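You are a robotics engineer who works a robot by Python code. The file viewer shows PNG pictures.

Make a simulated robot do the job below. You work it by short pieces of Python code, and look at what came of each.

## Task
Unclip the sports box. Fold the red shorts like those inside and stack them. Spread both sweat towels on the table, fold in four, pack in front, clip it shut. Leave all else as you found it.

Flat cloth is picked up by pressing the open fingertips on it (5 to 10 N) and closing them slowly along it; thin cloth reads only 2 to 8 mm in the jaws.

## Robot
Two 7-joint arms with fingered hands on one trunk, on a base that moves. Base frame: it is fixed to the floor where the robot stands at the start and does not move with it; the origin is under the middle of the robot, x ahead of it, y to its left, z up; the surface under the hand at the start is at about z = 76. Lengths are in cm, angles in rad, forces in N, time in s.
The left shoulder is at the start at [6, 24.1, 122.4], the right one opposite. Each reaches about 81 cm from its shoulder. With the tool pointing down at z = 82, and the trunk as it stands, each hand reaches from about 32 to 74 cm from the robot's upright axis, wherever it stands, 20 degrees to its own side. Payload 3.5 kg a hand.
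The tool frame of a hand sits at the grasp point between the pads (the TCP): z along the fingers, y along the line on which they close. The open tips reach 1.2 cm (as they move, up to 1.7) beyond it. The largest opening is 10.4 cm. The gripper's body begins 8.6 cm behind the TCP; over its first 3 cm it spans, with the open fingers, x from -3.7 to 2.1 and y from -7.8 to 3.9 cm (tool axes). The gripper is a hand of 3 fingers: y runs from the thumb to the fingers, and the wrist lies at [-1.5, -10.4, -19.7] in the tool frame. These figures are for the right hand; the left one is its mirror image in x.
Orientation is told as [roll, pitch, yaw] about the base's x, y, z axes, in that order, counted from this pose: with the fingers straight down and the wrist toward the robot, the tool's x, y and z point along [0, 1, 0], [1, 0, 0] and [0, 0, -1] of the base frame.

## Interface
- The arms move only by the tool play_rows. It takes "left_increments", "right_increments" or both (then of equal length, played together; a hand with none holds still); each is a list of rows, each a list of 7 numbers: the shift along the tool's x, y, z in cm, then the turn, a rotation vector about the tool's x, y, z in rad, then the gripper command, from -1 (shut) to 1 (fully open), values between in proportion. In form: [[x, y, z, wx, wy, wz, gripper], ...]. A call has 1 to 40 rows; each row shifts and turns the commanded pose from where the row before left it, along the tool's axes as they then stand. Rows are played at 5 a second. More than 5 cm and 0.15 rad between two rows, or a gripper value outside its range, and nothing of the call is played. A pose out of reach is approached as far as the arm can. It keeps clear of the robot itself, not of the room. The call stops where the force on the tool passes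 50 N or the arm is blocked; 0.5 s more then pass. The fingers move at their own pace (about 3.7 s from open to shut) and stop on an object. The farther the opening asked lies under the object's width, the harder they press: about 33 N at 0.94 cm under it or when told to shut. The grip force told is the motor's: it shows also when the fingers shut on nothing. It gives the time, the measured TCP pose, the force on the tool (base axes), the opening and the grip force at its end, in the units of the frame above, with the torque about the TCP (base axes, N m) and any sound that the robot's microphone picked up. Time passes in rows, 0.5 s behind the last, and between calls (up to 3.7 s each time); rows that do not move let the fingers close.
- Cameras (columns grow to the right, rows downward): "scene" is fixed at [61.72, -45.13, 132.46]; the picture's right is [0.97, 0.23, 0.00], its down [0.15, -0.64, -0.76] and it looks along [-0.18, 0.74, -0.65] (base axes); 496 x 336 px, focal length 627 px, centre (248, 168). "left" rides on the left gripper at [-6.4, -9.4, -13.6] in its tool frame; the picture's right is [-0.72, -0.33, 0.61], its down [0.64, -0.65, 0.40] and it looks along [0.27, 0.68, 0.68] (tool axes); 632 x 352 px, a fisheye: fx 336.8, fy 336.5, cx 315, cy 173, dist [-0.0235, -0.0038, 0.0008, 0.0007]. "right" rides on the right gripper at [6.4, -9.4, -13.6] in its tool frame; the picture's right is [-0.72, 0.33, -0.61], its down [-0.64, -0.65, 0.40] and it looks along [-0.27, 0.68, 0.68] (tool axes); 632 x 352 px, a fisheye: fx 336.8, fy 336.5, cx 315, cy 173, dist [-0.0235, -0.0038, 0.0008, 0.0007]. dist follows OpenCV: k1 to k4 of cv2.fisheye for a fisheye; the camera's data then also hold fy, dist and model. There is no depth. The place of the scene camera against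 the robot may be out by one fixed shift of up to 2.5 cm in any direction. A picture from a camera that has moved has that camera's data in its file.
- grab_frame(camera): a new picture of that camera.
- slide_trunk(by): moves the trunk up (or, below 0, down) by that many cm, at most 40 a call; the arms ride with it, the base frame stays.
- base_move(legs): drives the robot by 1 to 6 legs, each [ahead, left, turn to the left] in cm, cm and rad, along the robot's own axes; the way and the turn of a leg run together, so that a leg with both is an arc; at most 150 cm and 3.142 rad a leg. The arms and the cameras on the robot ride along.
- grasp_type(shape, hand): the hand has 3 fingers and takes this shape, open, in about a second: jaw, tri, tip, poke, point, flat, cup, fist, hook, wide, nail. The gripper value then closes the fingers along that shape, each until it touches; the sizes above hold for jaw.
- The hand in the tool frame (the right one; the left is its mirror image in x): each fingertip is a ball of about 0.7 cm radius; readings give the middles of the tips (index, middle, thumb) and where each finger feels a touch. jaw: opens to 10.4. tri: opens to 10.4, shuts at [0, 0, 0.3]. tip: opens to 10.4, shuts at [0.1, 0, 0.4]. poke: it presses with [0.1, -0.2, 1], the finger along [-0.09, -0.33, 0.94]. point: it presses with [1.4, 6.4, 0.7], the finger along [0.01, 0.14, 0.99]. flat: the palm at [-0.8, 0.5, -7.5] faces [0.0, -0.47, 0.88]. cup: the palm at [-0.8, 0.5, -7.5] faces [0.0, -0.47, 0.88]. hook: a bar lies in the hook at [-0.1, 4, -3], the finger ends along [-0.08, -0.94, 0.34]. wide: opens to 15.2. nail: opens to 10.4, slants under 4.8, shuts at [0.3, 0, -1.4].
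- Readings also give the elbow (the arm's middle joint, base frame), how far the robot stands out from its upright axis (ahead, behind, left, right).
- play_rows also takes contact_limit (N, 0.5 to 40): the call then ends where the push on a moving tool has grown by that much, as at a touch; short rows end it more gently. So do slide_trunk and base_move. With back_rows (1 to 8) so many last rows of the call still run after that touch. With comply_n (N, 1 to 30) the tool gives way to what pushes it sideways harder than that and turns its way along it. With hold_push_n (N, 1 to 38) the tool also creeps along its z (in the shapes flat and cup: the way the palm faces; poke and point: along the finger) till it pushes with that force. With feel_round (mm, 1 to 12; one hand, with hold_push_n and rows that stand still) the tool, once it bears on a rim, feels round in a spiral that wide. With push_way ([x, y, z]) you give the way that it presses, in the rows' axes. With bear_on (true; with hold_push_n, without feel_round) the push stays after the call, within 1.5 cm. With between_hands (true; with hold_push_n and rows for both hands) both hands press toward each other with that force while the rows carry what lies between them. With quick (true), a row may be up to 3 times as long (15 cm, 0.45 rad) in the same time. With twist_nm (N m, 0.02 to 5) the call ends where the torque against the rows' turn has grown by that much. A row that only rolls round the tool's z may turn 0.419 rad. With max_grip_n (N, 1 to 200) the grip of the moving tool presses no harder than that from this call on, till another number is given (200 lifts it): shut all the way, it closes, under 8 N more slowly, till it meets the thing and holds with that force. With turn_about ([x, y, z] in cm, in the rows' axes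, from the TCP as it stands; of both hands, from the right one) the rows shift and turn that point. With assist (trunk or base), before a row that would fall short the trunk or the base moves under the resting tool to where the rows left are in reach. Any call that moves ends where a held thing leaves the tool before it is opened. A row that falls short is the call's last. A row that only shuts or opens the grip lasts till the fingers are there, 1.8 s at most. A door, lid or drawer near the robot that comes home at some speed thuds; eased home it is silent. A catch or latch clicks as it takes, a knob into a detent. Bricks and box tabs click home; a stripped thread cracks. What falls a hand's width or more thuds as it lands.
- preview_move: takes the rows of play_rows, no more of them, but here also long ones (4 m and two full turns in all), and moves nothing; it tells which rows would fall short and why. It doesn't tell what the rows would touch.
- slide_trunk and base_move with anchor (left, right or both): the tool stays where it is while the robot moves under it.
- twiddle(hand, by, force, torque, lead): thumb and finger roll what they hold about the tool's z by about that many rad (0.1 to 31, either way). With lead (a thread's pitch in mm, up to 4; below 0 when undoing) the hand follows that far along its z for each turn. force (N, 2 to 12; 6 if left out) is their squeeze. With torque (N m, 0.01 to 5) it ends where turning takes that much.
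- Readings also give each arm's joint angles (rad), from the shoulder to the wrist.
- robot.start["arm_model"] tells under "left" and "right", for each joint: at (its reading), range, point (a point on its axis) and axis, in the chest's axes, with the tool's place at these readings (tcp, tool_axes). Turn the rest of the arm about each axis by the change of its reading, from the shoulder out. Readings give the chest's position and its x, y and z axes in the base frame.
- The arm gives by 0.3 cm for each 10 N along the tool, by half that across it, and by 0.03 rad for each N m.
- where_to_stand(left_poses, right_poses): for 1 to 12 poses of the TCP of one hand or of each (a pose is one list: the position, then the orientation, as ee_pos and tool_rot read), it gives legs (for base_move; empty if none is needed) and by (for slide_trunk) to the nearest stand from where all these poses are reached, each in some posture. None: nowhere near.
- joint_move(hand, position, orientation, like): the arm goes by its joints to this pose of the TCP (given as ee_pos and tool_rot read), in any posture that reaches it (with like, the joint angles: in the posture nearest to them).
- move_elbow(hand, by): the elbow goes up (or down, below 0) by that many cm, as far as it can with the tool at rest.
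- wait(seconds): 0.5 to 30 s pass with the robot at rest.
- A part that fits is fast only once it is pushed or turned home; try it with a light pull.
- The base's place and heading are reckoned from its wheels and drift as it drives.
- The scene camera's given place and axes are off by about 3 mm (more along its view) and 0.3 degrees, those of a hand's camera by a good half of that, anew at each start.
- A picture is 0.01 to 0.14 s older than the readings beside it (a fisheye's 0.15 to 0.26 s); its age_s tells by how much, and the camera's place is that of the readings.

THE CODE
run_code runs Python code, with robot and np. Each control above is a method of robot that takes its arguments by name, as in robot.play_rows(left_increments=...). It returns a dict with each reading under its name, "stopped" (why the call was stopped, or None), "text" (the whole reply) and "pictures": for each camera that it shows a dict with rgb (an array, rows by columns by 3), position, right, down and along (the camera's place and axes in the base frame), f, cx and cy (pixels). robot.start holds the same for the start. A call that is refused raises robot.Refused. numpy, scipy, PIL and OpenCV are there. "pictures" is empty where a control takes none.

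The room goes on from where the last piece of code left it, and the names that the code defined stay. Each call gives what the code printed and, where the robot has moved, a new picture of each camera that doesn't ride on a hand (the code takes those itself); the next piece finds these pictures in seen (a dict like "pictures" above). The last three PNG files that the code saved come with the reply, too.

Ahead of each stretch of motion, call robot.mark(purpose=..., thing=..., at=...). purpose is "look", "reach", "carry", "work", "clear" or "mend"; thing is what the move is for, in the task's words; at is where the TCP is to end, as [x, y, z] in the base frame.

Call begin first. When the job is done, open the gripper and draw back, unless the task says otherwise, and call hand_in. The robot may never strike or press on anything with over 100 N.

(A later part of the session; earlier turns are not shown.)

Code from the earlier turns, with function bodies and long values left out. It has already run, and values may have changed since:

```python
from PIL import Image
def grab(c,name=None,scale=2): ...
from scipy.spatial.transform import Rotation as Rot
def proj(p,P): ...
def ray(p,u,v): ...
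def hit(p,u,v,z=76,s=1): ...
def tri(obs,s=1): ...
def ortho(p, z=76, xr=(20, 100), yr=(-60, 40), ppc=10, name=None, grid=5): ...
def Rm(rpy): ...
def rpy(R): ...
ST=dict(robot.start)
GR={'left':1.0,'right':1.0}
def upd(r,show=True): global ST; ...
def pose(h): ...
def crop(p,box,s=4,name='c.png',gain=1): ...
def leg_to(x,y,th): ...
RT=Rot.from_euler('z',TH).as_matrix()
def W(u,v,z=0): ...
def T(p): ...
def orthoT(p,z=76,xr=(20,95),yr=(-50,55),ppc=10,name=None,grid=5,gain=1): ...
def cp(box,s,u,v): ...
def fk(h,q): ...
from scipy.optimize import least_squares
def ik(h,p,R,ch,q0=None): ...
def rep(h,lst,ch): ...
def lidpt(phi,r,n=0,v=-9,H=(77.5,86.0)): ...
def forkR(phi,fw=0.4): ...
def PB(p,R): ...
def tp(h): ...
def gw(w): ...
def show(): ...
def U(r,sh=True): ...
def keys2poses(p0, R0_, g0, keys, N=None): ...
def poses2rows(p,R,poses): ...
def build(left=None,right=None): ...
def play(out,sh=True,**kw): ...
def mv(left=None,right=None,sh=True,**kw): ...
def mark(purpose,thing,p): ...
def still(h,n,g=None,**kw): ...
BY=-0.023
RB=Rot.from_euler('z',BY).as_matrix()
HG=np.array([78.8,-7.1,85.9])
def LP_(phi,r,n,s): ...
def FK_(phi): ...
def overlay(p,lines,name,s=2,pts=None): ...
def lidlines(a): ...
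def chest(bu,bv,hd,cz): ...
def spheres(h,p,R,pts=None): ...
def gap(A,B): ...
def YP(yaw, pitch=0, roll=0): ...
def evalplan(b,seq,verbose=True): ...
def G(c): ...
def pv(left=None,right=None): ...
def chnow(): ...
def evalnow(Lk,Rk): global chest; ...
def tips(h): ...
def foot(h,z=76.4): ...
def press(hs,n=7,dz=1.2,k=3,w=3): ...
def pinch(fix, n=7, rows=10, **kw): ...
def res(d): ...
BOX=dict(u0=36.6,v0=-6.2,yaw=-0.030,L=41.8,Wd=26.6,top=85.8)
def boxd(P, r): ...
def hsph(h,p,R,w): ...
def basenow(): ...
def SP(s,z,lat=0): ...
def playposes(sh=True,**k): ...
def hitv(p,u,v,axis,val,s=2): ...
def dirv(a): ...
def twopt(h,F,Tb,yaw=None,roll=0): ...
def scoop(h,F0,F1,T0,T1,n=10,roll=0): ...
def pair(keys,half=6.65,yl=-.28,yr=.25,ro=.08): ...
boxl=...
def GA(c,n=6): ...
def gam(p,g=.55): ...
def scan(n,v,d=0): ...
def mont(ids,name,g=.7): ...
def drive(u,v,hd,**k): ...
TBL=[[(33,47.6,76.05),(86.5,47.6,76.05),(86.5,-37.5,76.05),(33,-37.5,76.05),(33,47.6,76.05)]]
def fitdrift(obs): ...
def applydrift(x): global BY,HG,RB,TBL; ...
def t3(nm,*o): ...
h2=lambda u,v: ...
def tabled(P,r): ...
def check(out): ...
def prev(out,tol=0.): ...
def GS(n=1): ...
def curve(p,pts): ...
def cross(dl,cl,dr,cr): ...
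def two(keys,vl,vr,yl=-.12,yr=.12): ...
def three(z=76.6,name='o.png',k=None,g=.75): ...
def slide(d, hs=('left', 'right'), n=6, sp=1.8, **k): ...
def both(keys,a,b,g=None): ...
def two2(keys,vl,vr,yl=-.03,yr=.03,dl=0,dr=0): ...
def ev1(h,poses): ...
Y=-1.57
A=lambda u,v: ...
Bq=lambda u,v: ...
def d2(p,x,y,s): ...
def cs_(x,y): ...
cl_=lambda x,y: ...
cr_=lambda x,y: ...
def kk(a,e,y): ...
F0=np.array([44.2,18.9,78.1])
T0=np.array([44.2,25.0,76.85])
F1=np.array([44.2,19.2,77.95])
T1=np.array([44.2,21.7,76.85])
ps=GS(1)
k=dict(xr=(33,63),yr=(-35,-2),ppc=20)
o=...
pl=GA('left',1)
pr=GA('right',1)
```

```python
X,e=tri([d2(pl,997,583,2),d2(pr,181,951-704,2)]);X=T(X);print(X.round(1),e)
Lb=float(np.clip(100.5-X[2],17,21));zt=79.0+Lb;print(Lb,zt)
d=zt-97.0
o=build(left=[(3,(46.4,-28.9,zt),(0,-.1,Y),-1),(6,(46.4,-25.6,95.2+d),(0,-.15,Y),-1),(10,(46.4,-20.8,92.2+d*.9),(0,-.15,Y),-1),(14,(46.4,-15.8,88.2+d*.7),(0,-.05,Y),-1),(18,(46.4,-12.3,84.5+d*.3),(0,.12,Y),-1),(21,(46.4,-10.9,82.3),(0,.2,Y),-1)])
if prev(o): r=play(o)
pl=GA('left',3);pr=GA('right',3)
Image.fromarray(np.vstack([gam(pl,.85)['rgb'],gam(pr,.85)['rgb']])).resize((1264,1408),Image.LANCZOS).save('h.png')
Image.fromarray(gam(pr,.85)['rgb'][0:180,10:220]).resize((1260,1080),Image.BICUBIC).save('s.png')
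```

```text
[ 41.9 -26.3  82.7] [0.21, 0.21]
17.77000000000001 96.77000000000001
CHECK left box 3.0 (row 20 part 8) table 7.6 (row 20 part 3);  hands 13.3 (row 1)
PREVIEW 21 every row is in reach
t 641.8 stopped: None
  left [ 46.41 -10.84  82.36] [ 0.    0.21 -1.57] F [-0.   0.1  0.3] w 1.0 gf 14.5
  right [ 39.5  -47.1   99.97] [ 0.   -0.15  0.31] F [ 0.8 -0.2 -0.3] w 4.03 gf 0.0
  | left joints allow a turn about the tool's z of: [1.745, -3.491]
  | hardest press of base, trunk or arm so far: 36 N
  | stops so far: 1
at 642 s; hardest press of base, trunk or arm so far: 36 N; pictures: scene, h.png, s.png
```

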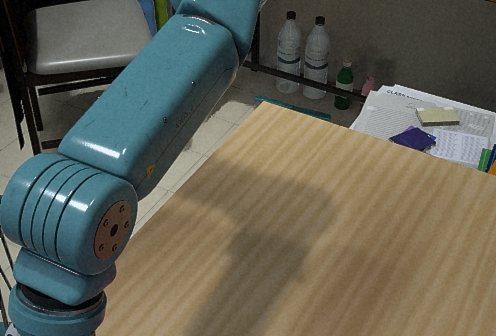

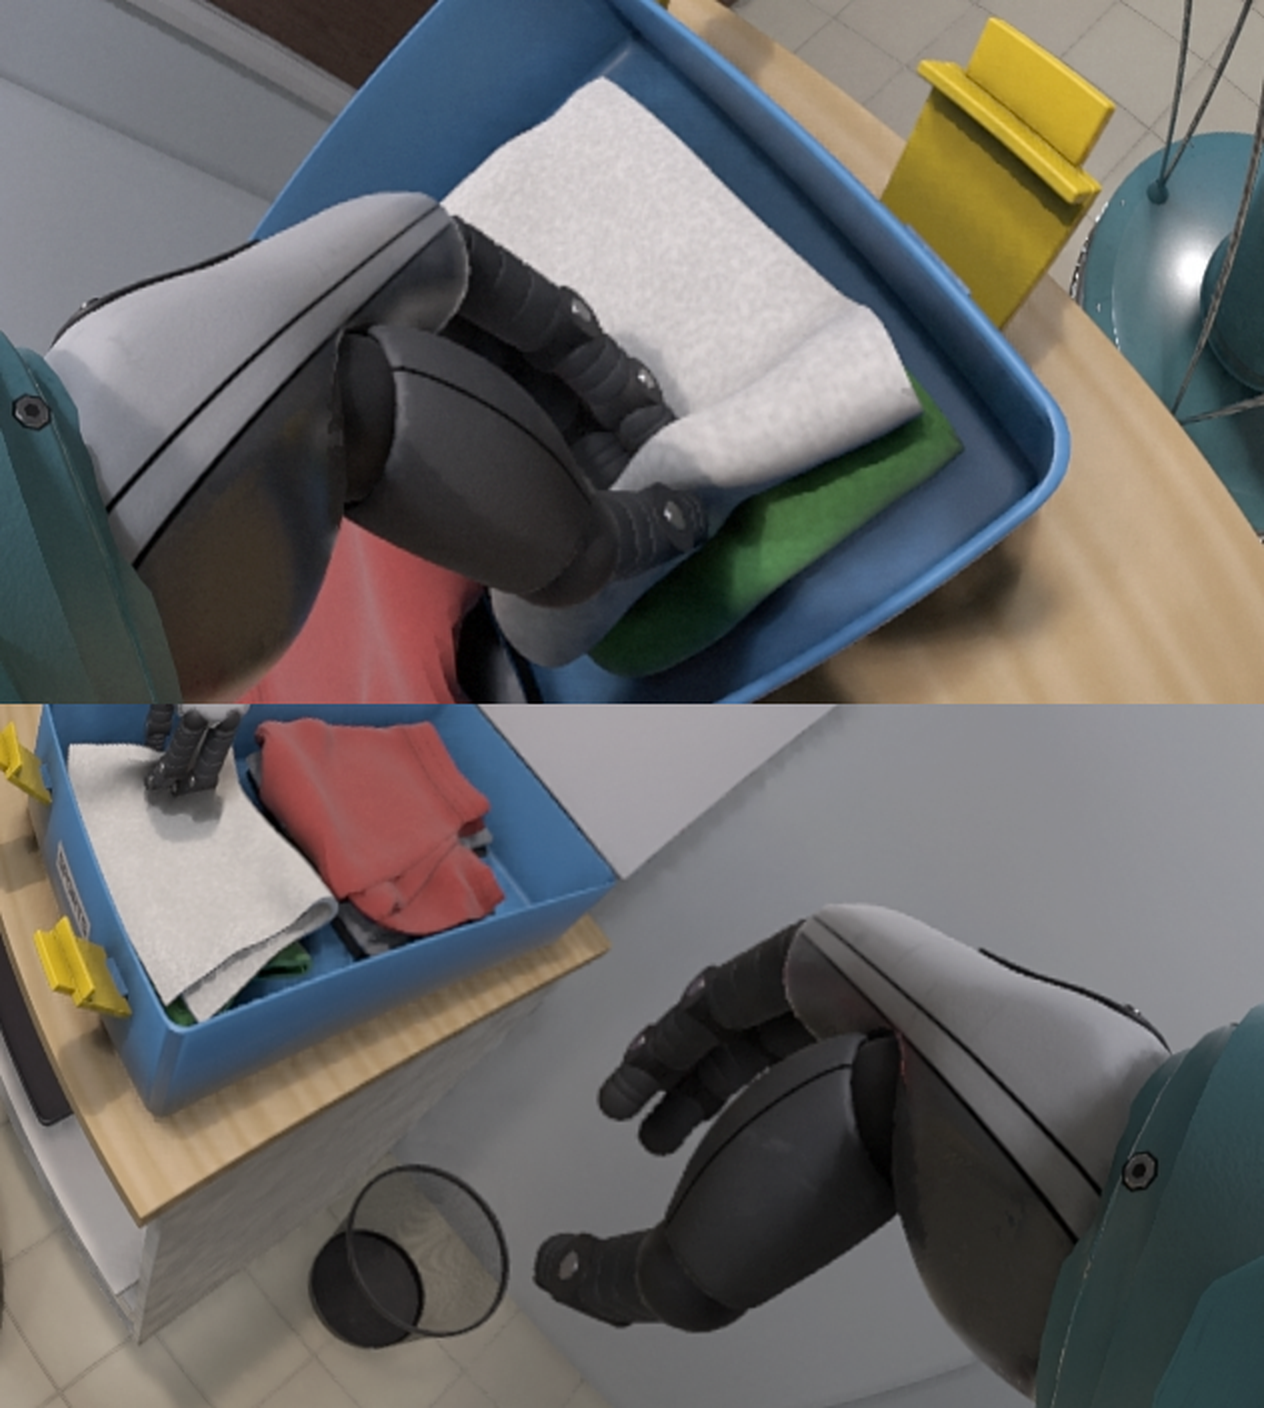

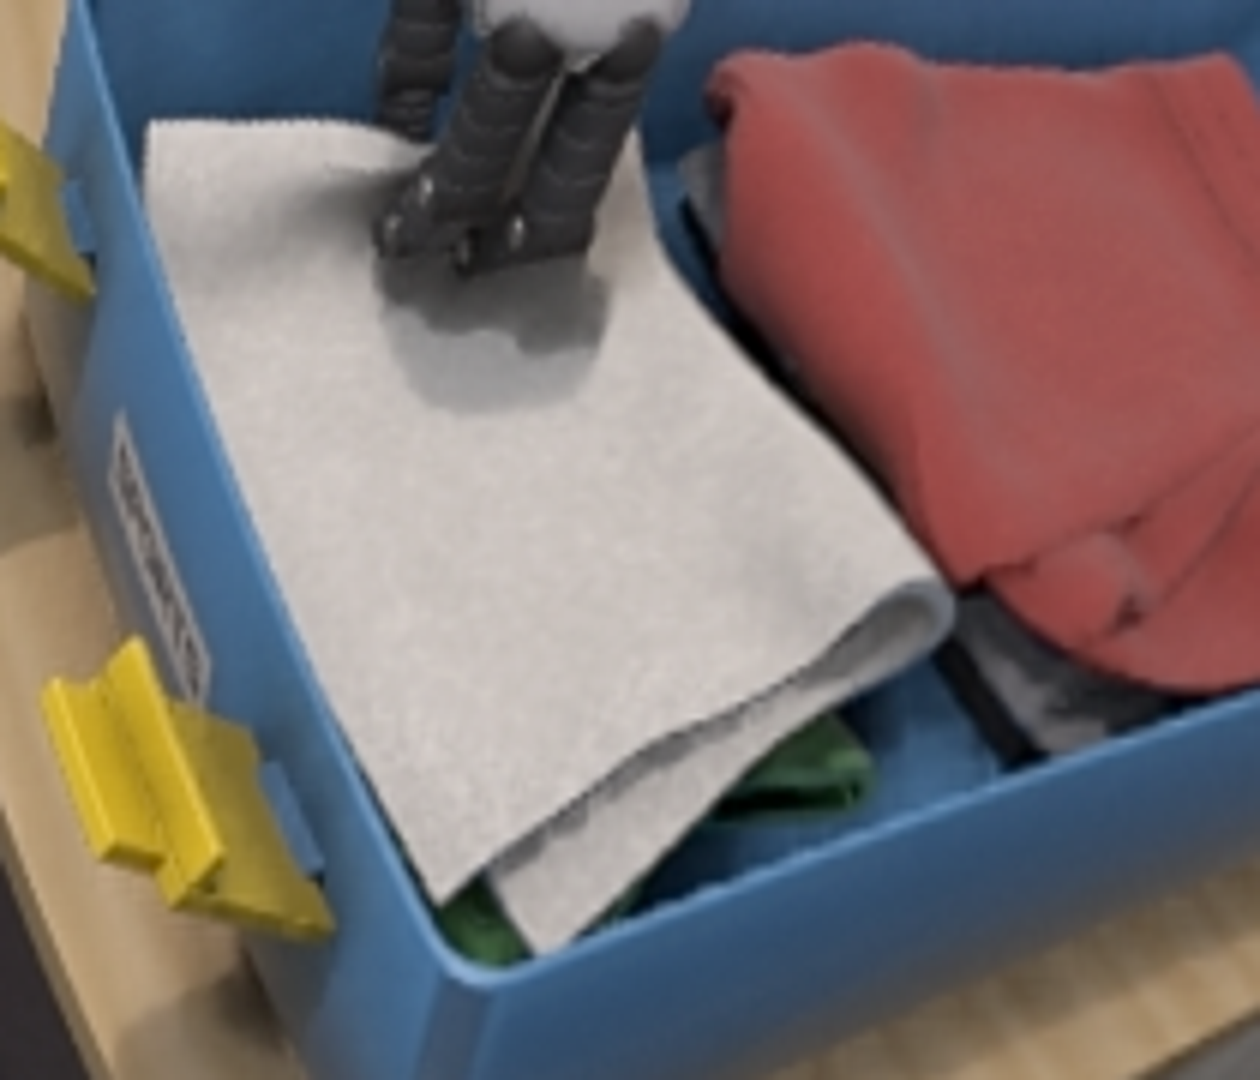

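```python
mark('clear','white sweat towel',(46,-11,94))
o=build(left=[(2,(46.4,-10.3,81.9),(0,.22,Y),gw(2.2)),(5,(46.4,-10.3,82.0),(0,.22,Y),gw(3.6)),(8,(46.4,-10.5,85.8),(0,.18,Y),gw(3.6)),(13,(46,-11,94),(0,.05,-1.45),gw(3.6))])
if prev(o): r=play(o)
pl=GA('left',4);pr=GA('right',4)
Image.fromarray(np.vstack([gam(pl,.85)['rgb'],gam(pr,.85)['rgb']])).resize((1264,1408),Image.LANCZOS).save('h.png')
Image.fromarray(gam(pr,.85)['rgb'][0:180,10:220]).resize((1260,1080),Image.BICUBIC).save('s.png')
k=dict(xr=(33,63),yr=(-35,-2),ppc=20)
Image.fromarray(np.hstack([orthoT(gam(pl,.85),81.3,**k),orthoT(gam(pr,.85),81.3,**k)])).save('o.png')
```

```text
CHECK left box 1.3 (row 5 part 5) table 7.0 (row 3 part 3);  hands 29.5 (row 10)
PREVIEW 13 every row is in reach
t 645.3 stopped: None
  left [ 46.04 -11.03  94.08] [ 0.    0.04 -1.45] F [-0.4  0.3 -0.4] w 3.59 gf 0.0
  right [ 39.49 -47.11  99.99] [ 0.   -0.15  0.31] F [ 0.7 -0.6 -0.5] w 4.03 gf 0.1
  | left joints allow a turn about the tool's z of: [3.142, -1.396]
  | hardest press of base, trunk or arm so far: 36 N
  | stops so far: 1
at 645 s; hardest press of base, trunk or arm so far: 36 N; pictures: scene, h.png, s.png, o.png
```

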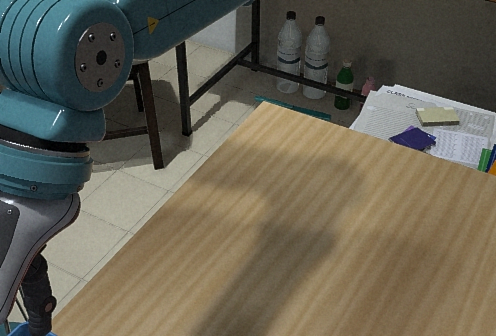

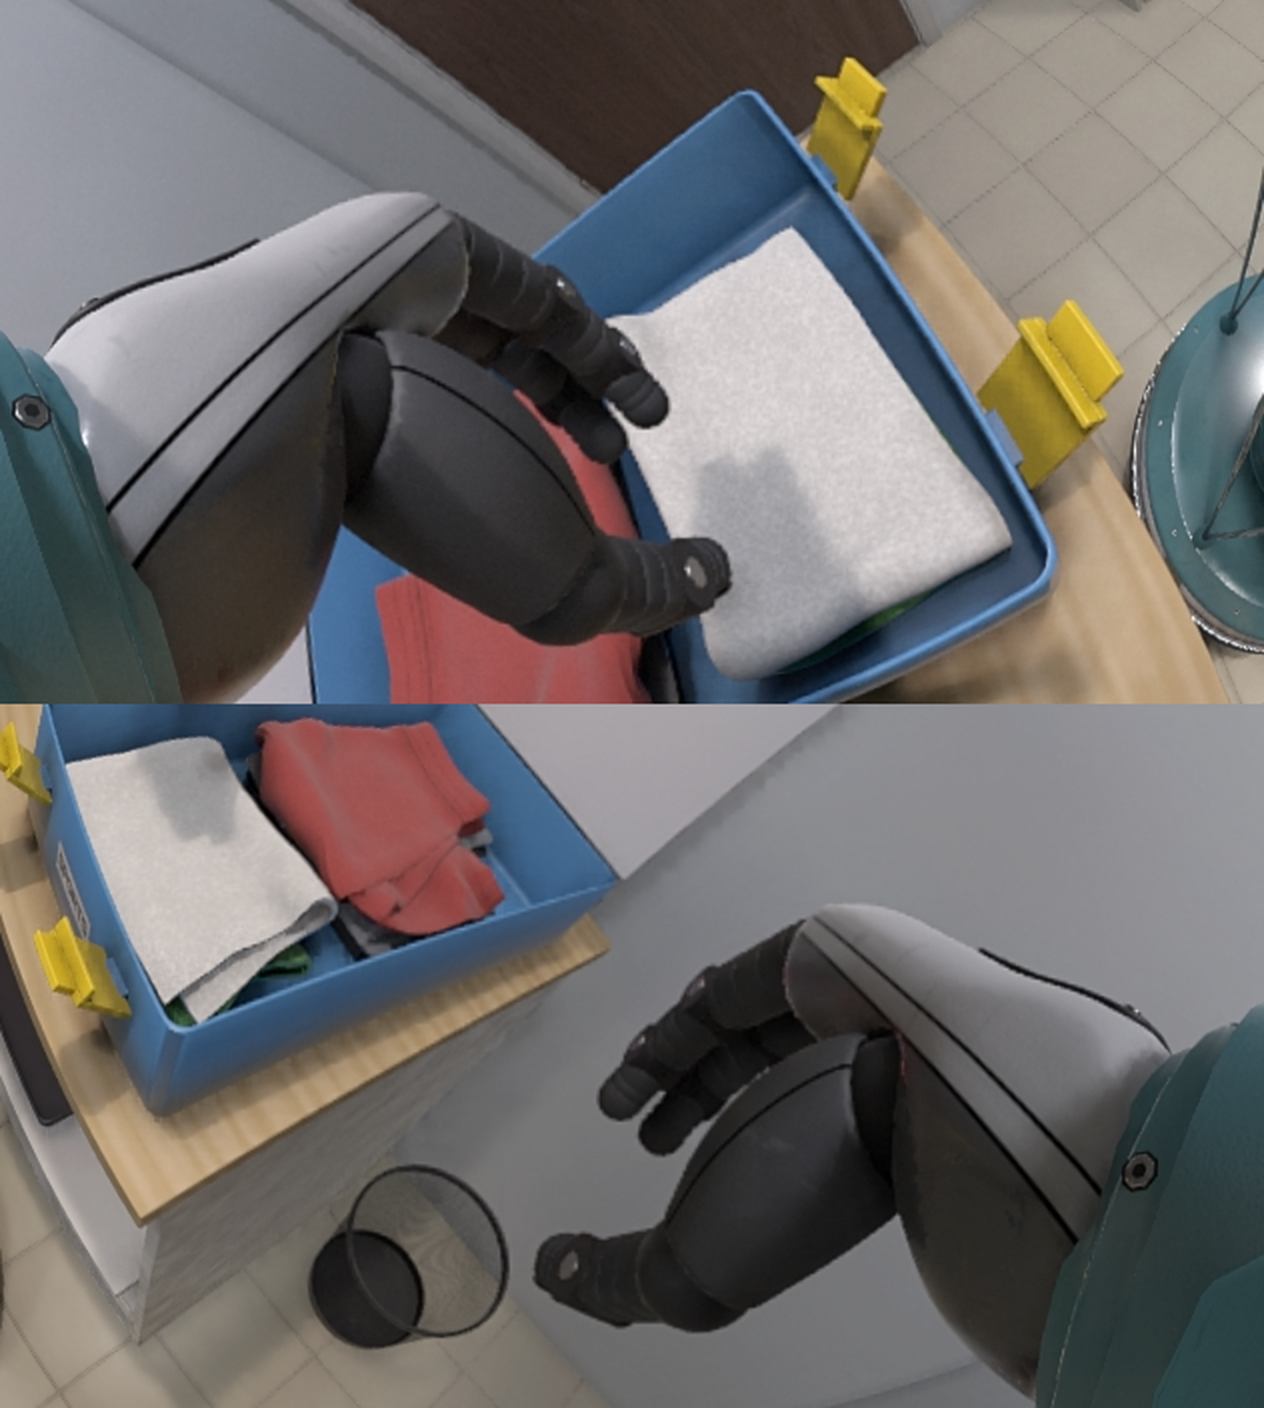

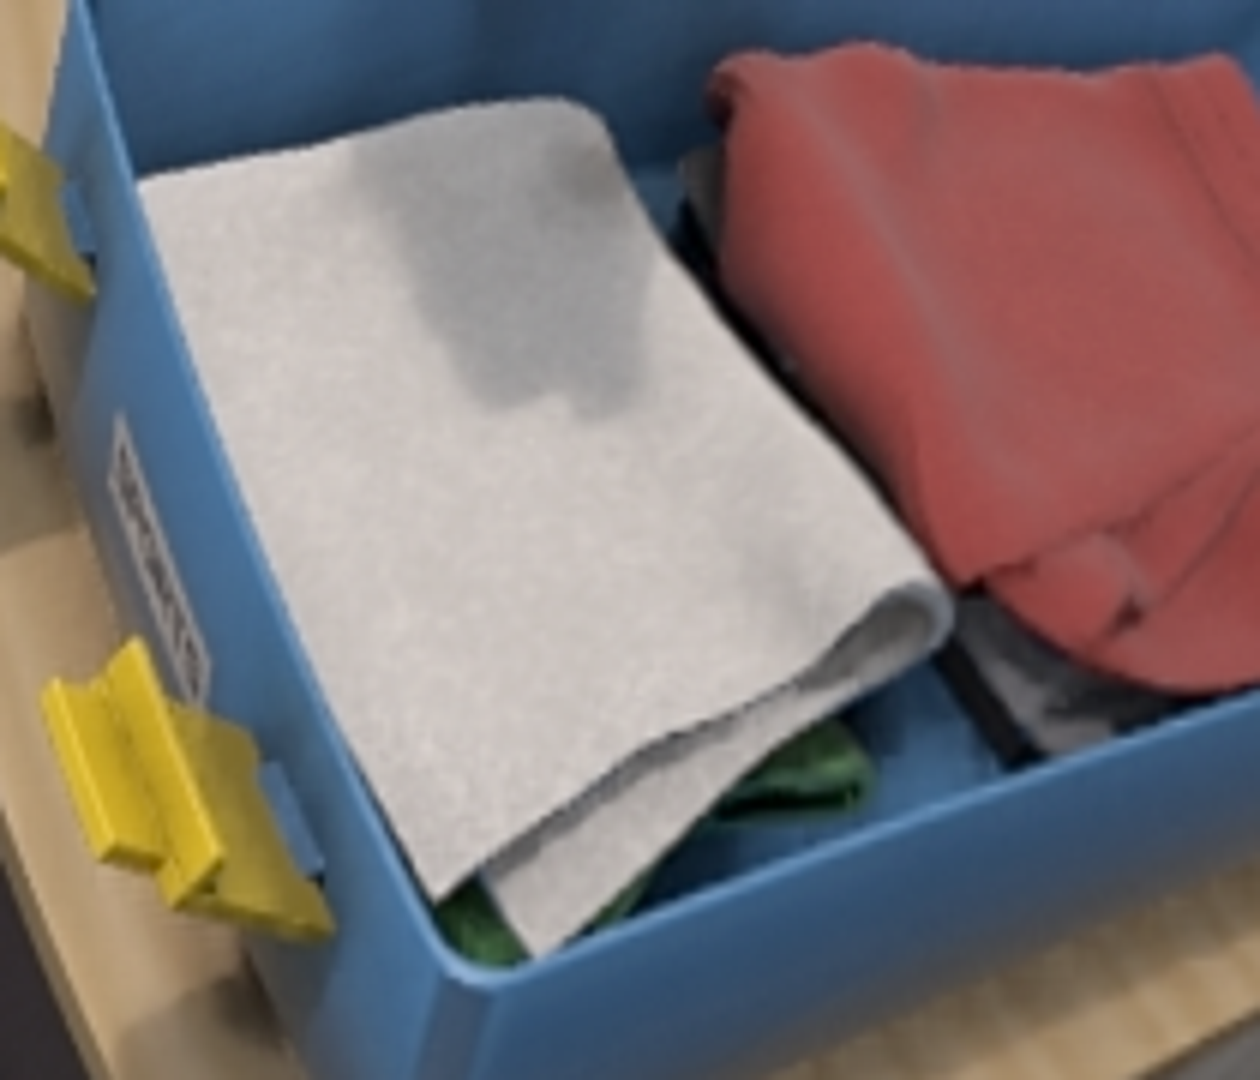

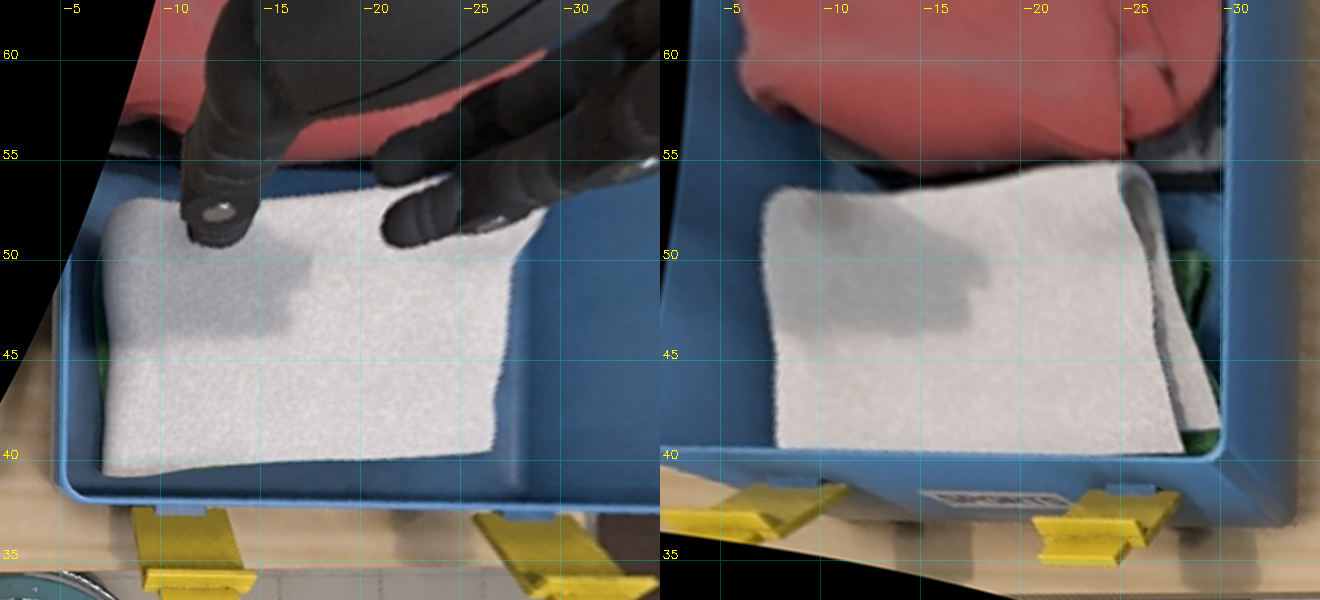

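```python
print(HG,RB,BY,chnow()[0],ST['left_joint angles'],ST['right_joint angles'])
overlay(gam(pl,.8),[boxl()]+lidlines(1.76)+TBL,'h.png');overlay(gam(pr,.8),[boxl()]+lidlines(1.76)+TBL,'s.png')
```

```text
[80.19307407 -5.13620713 85.9       ] [[ 0.99993832  0.01110621  0.        ]
 [-0.01110621  0.99993832  0.        ]
 [ 0.          0.          1.        ]] -0.011106433659682278 [  5.96315278  -3.65557232 125.06      ] [1.129, 0.777, -1.288, 2.011, 1.096, -1.038, 0.161] [0.588, 0.705, -0.211, 1.824, 1.127, -1.34, -0.318]
at 645 s; hardest press of base, trunk or arm so far: 36 N; pictures: h.png, s.png
```

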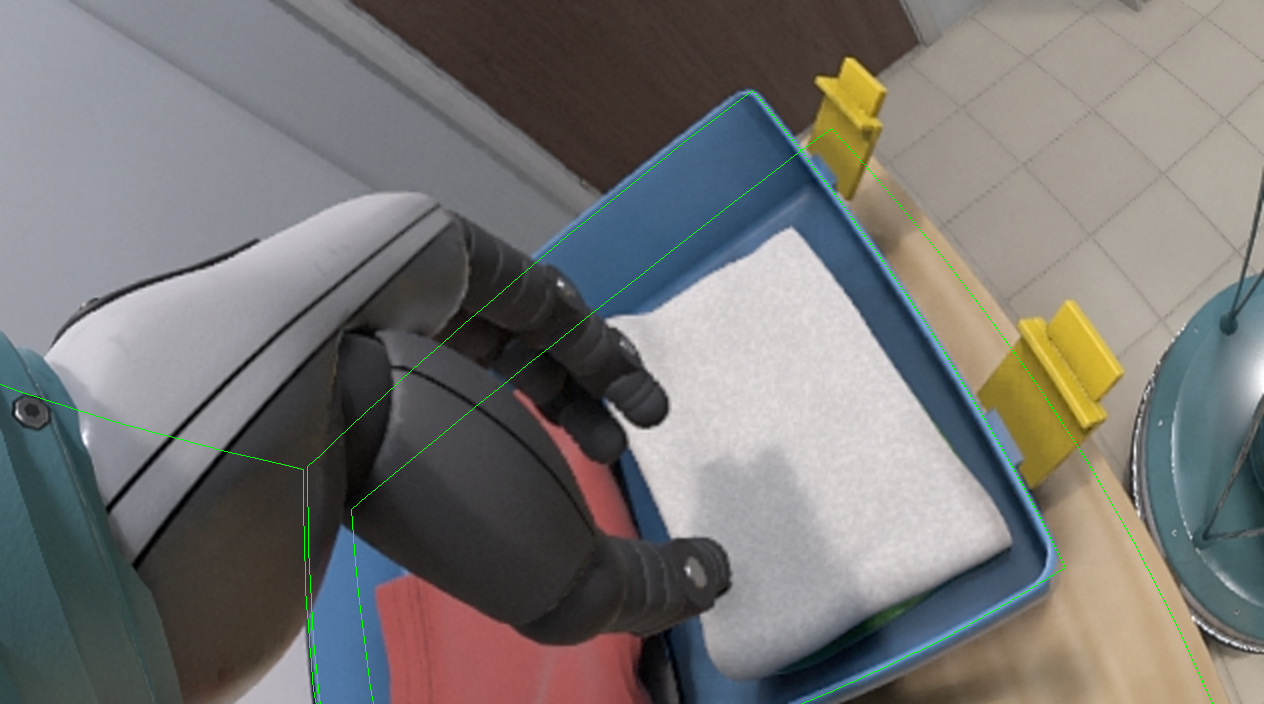

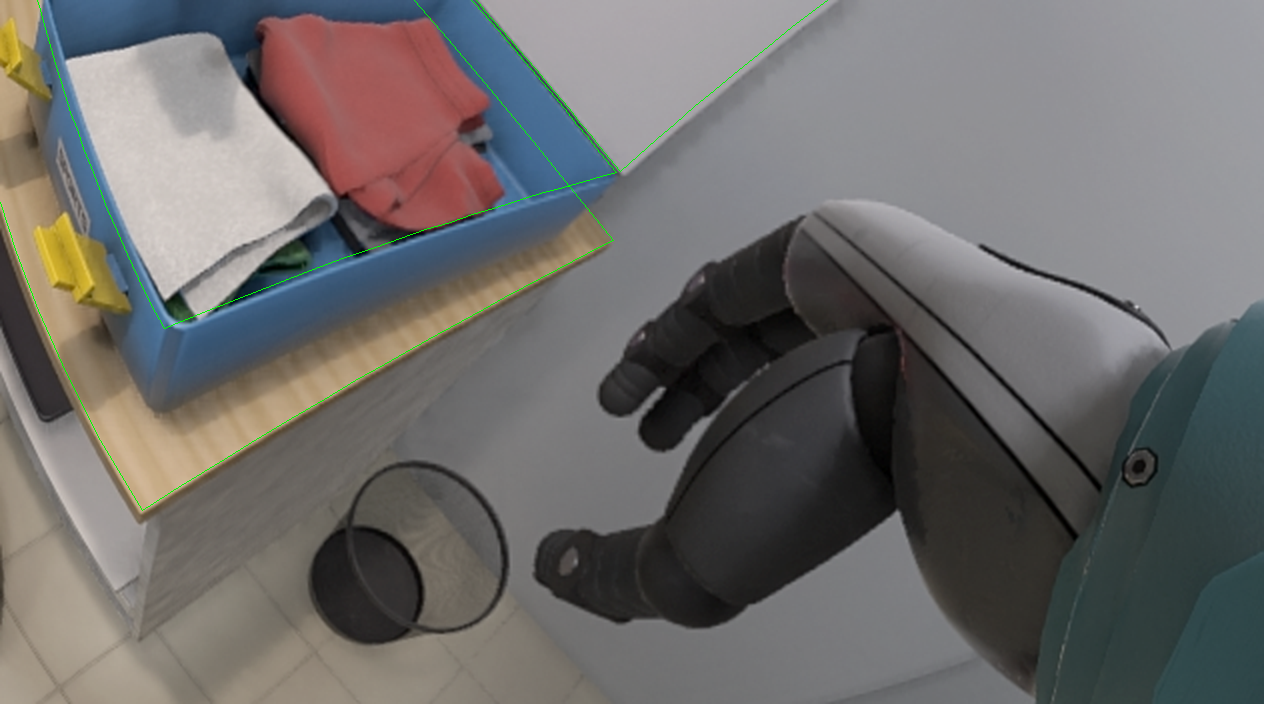

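```python
for a in (1.76,1.4,1.0,.7,.45):
    R=FK_(a);print(a,LP_(a,25.5,.1,2.7).round(1),R.round(2).T.tolist())
seq=[(str(a),(LP_(a,25.5,.1,2.7),FK_(a)),(LP_(.45,38.3,3.2,14)+[-4,-8,3],Rm([0,-.1,BY]))) for a in (1.76,1.4,1.0,.7,.45)]
seq+=[('h%.2f'%a,(LP_(.45,25.5,.1,2.7),FK_(.45)),(LP_(a,38.3,3.2,14),Rm([0,-.1,BY]))) for a in (.45,.2,0)]
_=evalplan((2.8,-2,-.42,125),seq)
```

```text
1.76 [ 85.1  -7.9 110.9] [[-0.16, -0.09, -0.98], [0.85, 0.49, -0.19], [0.5, -0.86, 0.0]]
1.4 [ 75.9  -7.8 111. ] [[0.15, 0.08, -0.99], [0.88, 0.45, 0.17], [0.46, -0.89, 0.0]]
1.0 [ 66.5  -7.7 107.4] [[0.49, 0.22, -0.84], [0.77, 0.34, 0.54], [0.41, -0.91, 0.0]]
0.7 [ 60.7  -7.6 102.4] [[0.71, 0.28, -0.64], [0.6, 0.24, 0.76], [0.37, -0.93, 0.0]]
0.45 [57.2 -7.6 97.1] [[0.85, 0.3, -0.43], [0.41, 0.14, 0.9], [0.33, -0.94, 0.0]]
   1.76 err 0.0 0.0 d 52 33 gap 30.5 elL [ 46.  23. 117.] elR [ 17. -40. 105.] [ 1.3  0.7 -1.4  1.1  2.8  0.5  0.3] [ 0.9  0.2 -0.6  2.2  0.5 -1.9  0.5]
   1.4 err 0.0 0.0 d 46 33 gap 26.5 elL [ 44.  28. 115.] elR [ 17. -40. 105.] [ 1.2  0.8 -1.4  1.5  2.4  0.7  0.3] [ 0.9  0.2 -0.6  2.2  0.5 -1.9  0.5]
   1.0 err 0.0 0.0 d 43 33 gap 23.1 elL [ 42.  31. 113.] elR [ 17. -40. 105.] [ 1.   0.9 -1.5  1.7  1.9  1.   0.3] [ 0.9  0.2 -0.6  2.2  0.5 -1.9  0.5]
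   0.7 err 0.0 0.0 d 45 33 gap 23.9 elL [ 41.  30. 110.] elR [ 17. -40. 105.] [ 0.9  0.9 -1.7  1.6  1.6  1.2  0.3] [ 0.9  0.2 -0.6  2.2  0.5 -1.9  0.5]
   0.45 err 0.0 0.0 d 49 33 gap 23.9 elL [ 40.  28. 107.] elR [ 17. -40. 105.] [ 0.9  0.7 -1.7  1.3  1.4  1.4  0.3] [ 0.9  0.2 -0.6  2.2  0.5 -1.9  0.5]
   h0.45 err 0.0 0.0 d 49 37 gap 14.7 elL [ 40.  28. 107.] elR [ 20. -34. 105.] [ 0.9  0.7 -1.7  1.3  1.4  1.4  0.3] [ 0.9  0.  -0.8  2.   0.3 -1.8  0.6]
   h0.20 err 0.0 0.0 d 49 35 gap 14.1 elL [ 40.  28. 107.] elR [ 13. -36. 100.] [ 0.9  0.7 -1.7  1.3  1.4  1.4  0.3] [ 0.7  0.2 -0.9  2.1  0.2 -1.6  0.6]
   h0.00 err 0.0 0.0 d 49 36 gap 15.0 elL [ 40.  28. 107.] elR [  9. -36.  98.] [ 0.9  0.7 -1.7  1.3  1.4  1.4  0.3] [ 0.5  0.2 -1.   2.   0.1 -1.4  0.7]
at 645 s; hardest press of base, trunk or arm so far: 36 N; pictures: none, as the robot has not moved
```

```python
a0=1.76;Pf=LP_(a0,25.5,.1,2.7);Rf=FK_(a0);Ppre=Pf-6.5*Rf[:,2]
mark('reach','sports box lid',Pf)
p,R=tp('left')
from scipy.spatial.transform import Slerp
sl=Slerp([0,1],Rot.from_matrix([R,Rf]))
o=build(left=[(8,(60,-3,103.5),sl(.45).as_matrix(),gw(4)),(15,(75,1,110),sl(.9).as_matrix(),gw(4)),(19,Ppre,Rf,gw(4))])
if prev(o): r=play(o)
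pl=GA('left',3)
overlay(gam(pl,.8),[boxl()]+lidlines(1.76),'h.png',pts=[Pf])
```

```text
CHECK left box 2.9 (row 24 part 1) table 20.7 (row 0 part 5);  hands 31.0 (row 0)
PREVIEW 25 every row is in reach
t 650.8 stopped: None
  left [ 81.81  -2.11 110.68] [-1.57  0.19  0.53] F [-0.6  0.6  1.4] w 3.92 gf 0.1
  right [ 39.49 -47.09  99.99] [ 0.   -0.15  0.31] F [ 0.7 -0.1 -0.6] w 4.03 gf 0.0
  | left joints allow a turn about the tool's z of: [1.396, 0.0]
  | hardest press of base, trunk or arm so far: 36 N
  | stops so far: 1
at 651 s; hardest press of base, trunk or arm so far: 36 N; pictures: scene, h.png
```

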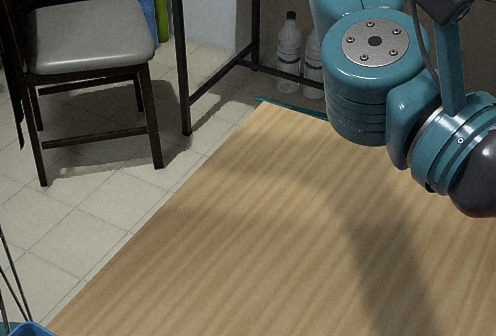

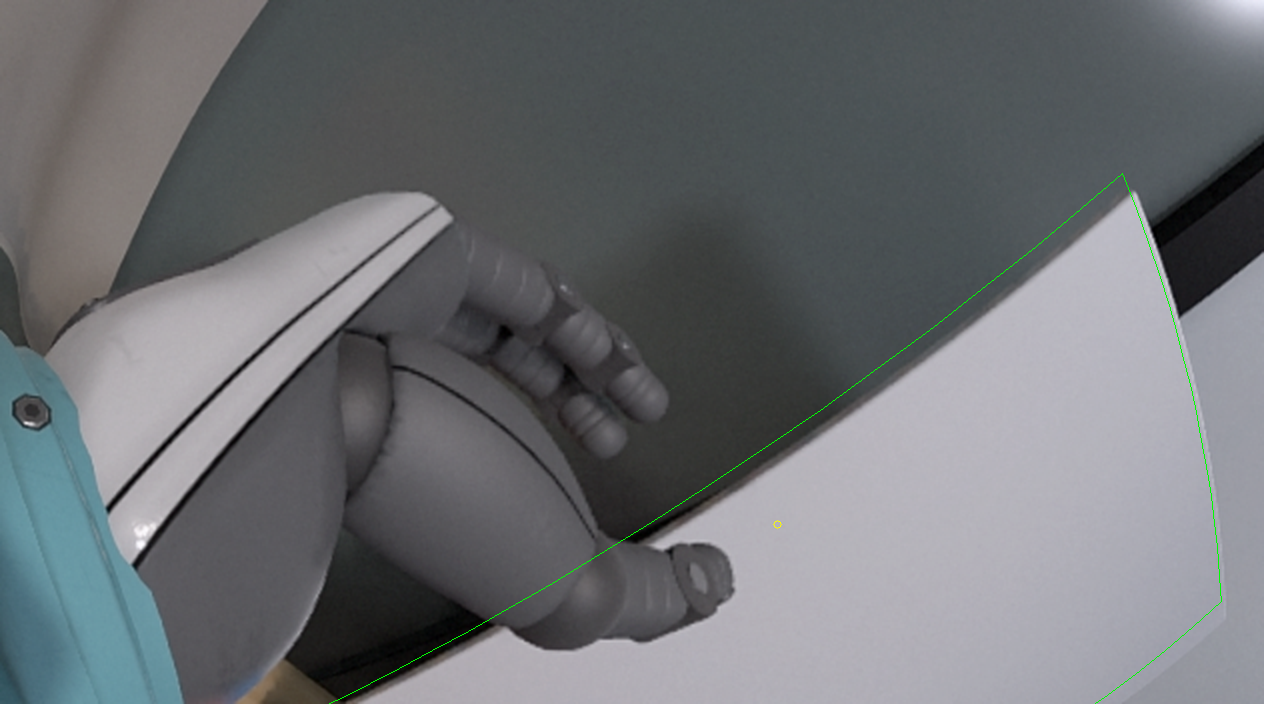

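```python
pr=GA('right',3)
def lidp(x,r,n,s): return LP_(x[2],r,n,s)+[x[0],x[1],0]
def px(p,P): return (proj(p,RT@P)+.5)*2-.5
def dline(p,A,B,uv):
    Q=np.array([px(p,A+(B-A)*t) for t in np.linspace(0,1,400)]);d=np.linalg.norm(Q-np.array(uv),axis=1);i=min(d.argmin(),398);t=Q[i+1]-Q[i];t/=np.linalg.norm(t);return np.cross(t,np.array(uv)-Q[i])
def f(x):
    r=list(px(pl,lidp(x,42.2,.25,0))-[1135,192])+list(px(pl,lidp(x,42.2,.25,27.3))-[1225,617])
    for uv in ((660,531),(800,447),(960,330)): r.append(dline(pl,lidp(x,0,.25,0),lidp(x,42.2,.25,0),uv))
    r+=list(px(pr,lidp(x,0.1,0,27.3))-[624,175]);r.append(dline(pr,lidp(x,0,.2,27.3),lidp(x,42.2,.2,27.3),(835,3)))
    return r
s=least_squares(f,[0,0,1.76],diff_step=1e-3,x_scale=[1,1,.03]);print(s.x,np.round(s.fun,1))
from scipy.optimize import minimize
s2=minimize(lambda x:np.sum(np.square(f(x))),[0.1,-.3,1.76],method='Nelder-Mead',options=dict(xatol=1e-3,fatol=1e-2,initial_simplex=[[0,-.3,1.76],[.3,-.3,1.76],[0,-.6,1.76],[0,-.3,1.78]]));print(s2.x,np.round(f(s2.x),1))
```

```text
[ 0.19895678 -0.5695229   1.74286259] [ 1.4 -3.3  0.5 -6.7 -4.   0.5 -2.   1.1 -0.3  1.7]
[ 0.20037334 -0.56969535  1.74282961] [ 1.4 -3.3  0.5 -6.7 -4.   0.5 -2.   1.1 -0.3  1.7]
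at 651 s; hardest press of base, trunk or arm so far: 36 N; pictures: none, as the robot has not moved
```

```python
HG=HG+[.2,-.45,0];a0=1.745
Pf=LP_(a0,25.5,.1,2.7);Rf=FK_(a0)
o=build(left=[(5,Pf,Rf,gw(4)),(10,Pf,Rf,gw(1.2))])
prev(o,-3);r=play(o)
pl=GA('left',2);overlay(gam(pl,.8),[boxl()]+lidlines(a0),'h.png',pts=[Pf])
As=a0+(0.45-a0)*(0.5-0.5*np.cos(np.linspace(0,np.pi,27)[1:]))
poses=[(LP_(a,25.5,.1,2.7),FK_(a),gw(1.2)) for a in As]
o={'left':poses2rows(*tp('left'),poses)}
print(max(np.linalg.norm(x[:3]) for x in o['left']),max(np.linalg.norm(x[3:6]) for x in o['left']))
print(robot.preview_move(left_increments=o['left'])['text'][:300])
```

```text
CHECK left box -0.6 (row 9 part 4) table 30.2 (row 0 part 13);  hands 49.1 (row 4)
PREVIEW 10 every row is in reach
t 653.9 stopped: None
  left [ 84.85  -8.39 110.99] [-1.57  0.17  0.52] F [-0.1  0.9  0.4] w 1.18 gf 0.1
  right [ 39.49 -47.09  99.98] [ 0.   -0.15  0.31] F [0.5 0.  0.1] w 4.03 gf 0.1
  | left_mean force: [0.34, 0.92, 0.27]
  | right_mean force: [0.61, -0.26, 0.11]
  | left joints allow a turn about the tool's z of: [0.873, 0.0]
  | hardest press of base, trunk or arm so far: 36 N
  | stops so far: 1
1.9897214665895644 0.07883948094331669
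every row is in reach
left fingertips at the last pose, as now bent (base frame): [[53.0, -24.2, 98.5], [54.5, -24.2, 97.8], [52.3, -24.2, 95.7]]
at 654 s; hardest press of base, trunk or arm so far: 36 N; pictures: scene, h.png
```

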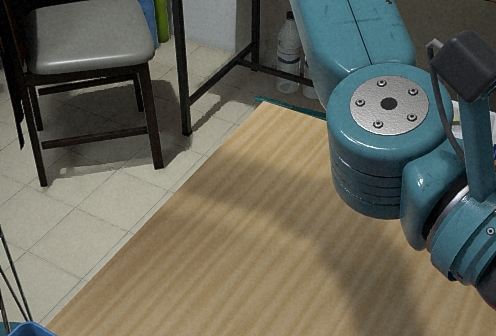

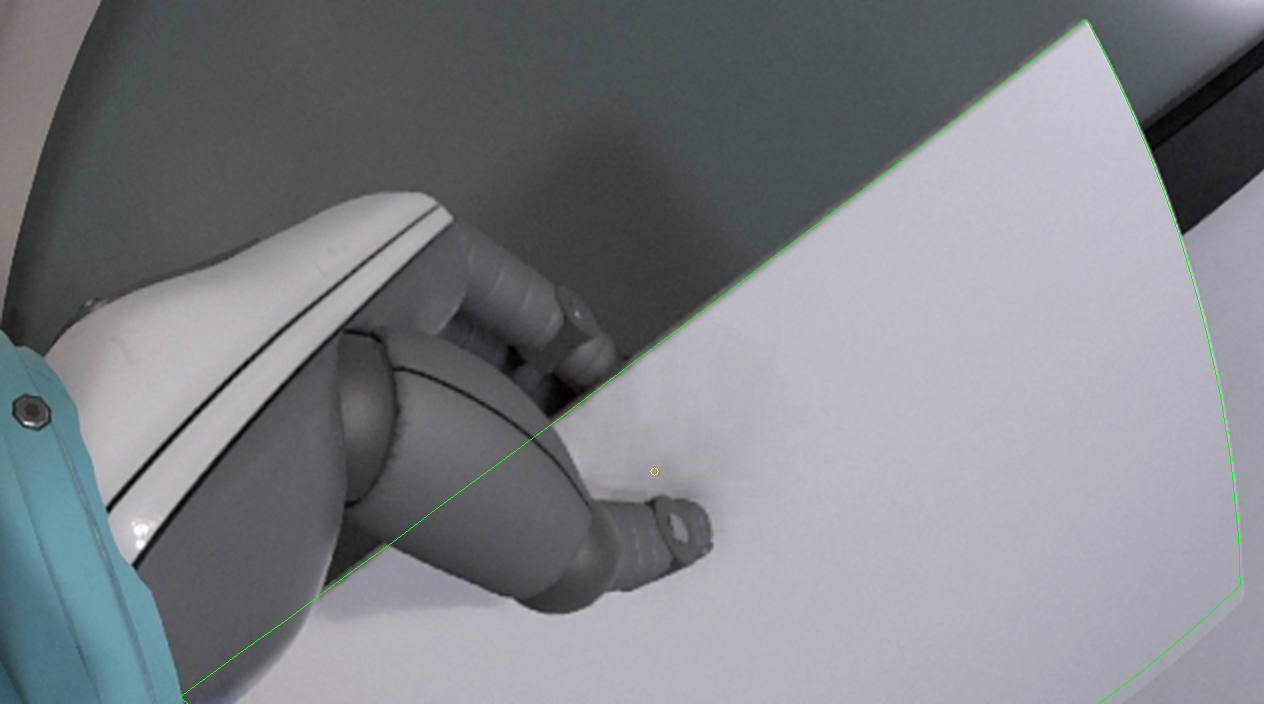

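```python
mark('work','sports box lid',LP_(.45,25.5,.1,2.7))
PH=LP_(.45,38.3,3.2,14);print(PH)
N=34
ol=poses2rows(*tp('left'),poses+[poses[-1]]*(N-len(poses)))
p,R=tp('right')
orr=poses2rows(p,R,keys2poses(p,R,GR['right'],[(14,p,R,None),(25,(44,-39,110.5),(0,-.15,.1),gw(3.4)),(N,PH+[-.3,-.5,5],(0,-.1,BY),gw(3.4))],N))
o={'left':ol,'right':orr}
BOX['open']=False
print(max(np.linalg.norm(x[:3]) for x in orr))
if prev(o): r=play(o)
pl=GA('left',2);pr=GA('right',2)
overlay(gam(pl,.8),[boxl()]+lidlines(.45),'h.png',pts=[PH]);overlay(gam(pr,.8),[boxl()]+lidlines(.45),'s.png',pts=[PH])
```

```text
[ 47.14439406 -19.21778121 105.44061068]
2.758470730938919
CHECK left box 6.1 (row 25 part 10) table 6.0 (row 25 part 13); right box 19.0 (row 0 part 0) table 28.0 (row 0 part 3);  hands 16.5 (row 33)
PREVIEW 34 every row is in reach
t 661.2 stopped: None
  left [57.48 -8.12 97.01] [-1.58 -1.12  0.35] F [-0.9  1.9  0.4] w 1.22 gf 0.0
  right [ 46.85 -19.74 110.44] [ 0.   -0.1  -0.01] F [ 0.6  0.3 -0.3] w 3.22 gf 0.2
  | left_touch: [-, -, [-0.04, -0.79, 0.36]]
  | left joints allow a turn about the tool's z of: [6.283, -1.92]
  | right joints allow a turn about the tool's z of: [2.443, -2.793]
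  | hardest press of base, trunk or arm so far: 36 N
  | stops so far: 1
at 661 s; hardest press of base, trunk or arm so far: 36 N; pictures: scene, h.png, s.png
```

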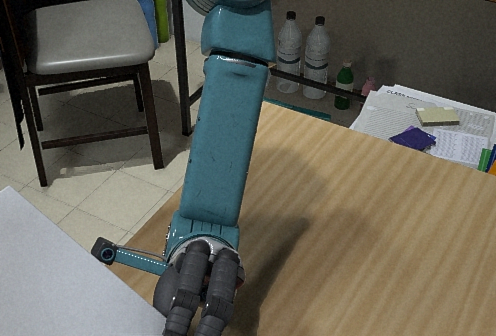

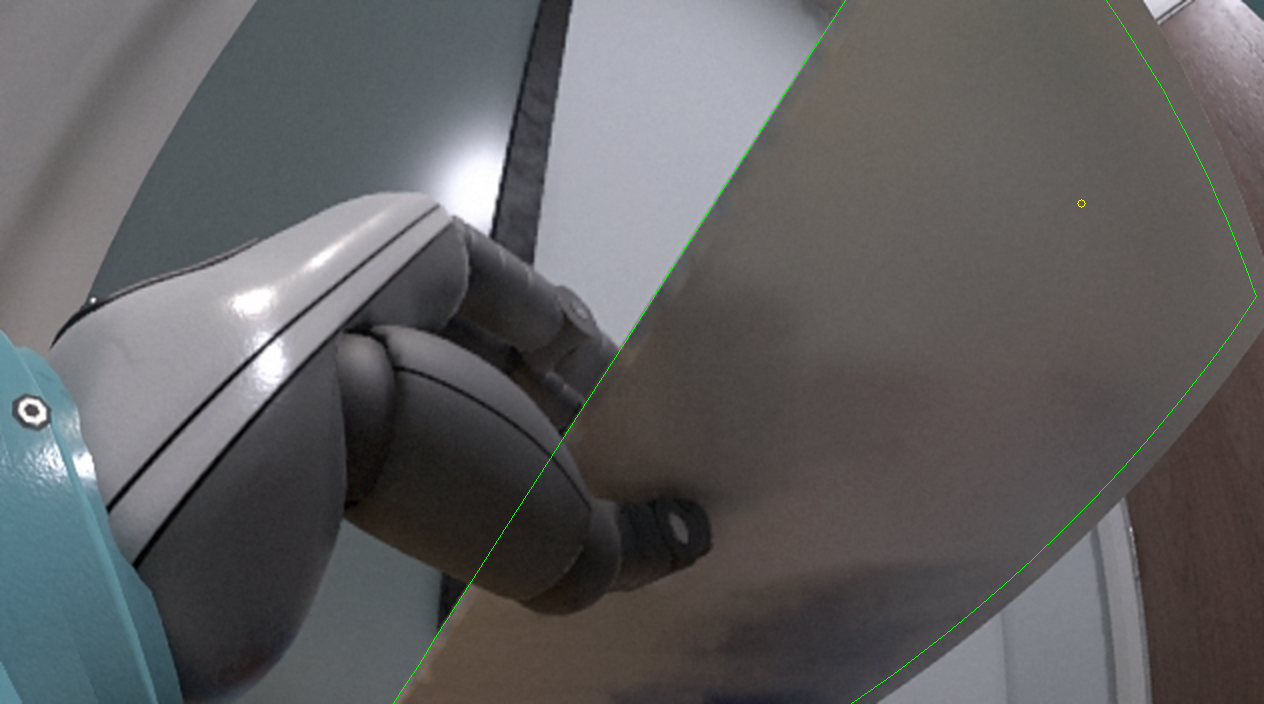

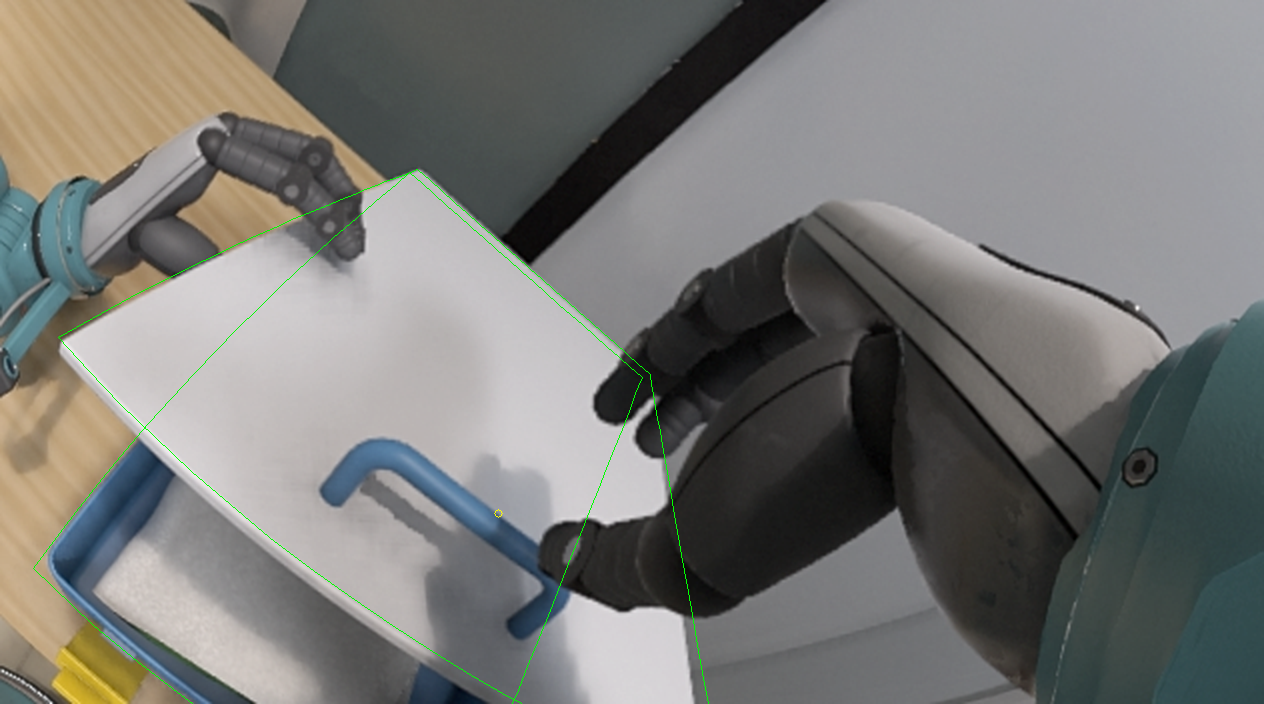

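```python
a1=.437;off=np.array([0,0,-.4]);RH=(0,-.1,BY)
PH=LP_(a1,38.3,3.2,14)+off
mark('reach','sports box lid handle',PH)
o=build(right=[(5,PH,RH,gw(2.9)),(11,PH,RH,-1)])
r=play(o,max_grip_n=18)
pr=GA('right',2);overlay(gam(pr,.8),lidlines(a1),'s.png',pts=[PH])
```

```text
t 666.2 stopped: None
  left [57.48 -8.11 97.04] [-1.58 -1.12  0.35] F [0.7 0.9 1.9] w 1.22 gf 0.1
  right [ 46.88 -19.14 104.64] [ 0.   -0.1  -0.01] F [-1.1 -0.3 -0.5] w 0.0 gf 18.3
  | left_mean force: [0.8, 0.61, 1.88]
  | right_mean force: [-0.1, 0.2, -0.01]
  | right_touch: [[0.7, 0.51, -1.06], -, -]
  | right joints allow a turn about the tool's z of: [2.269, -3.491]
  | hardest press of base, trunk or arm so far: 36 N
  | stops so far: 1
at 666 s; hardest press of base, trunk or arm so far: 36 N; pictures: scene, s.png
```

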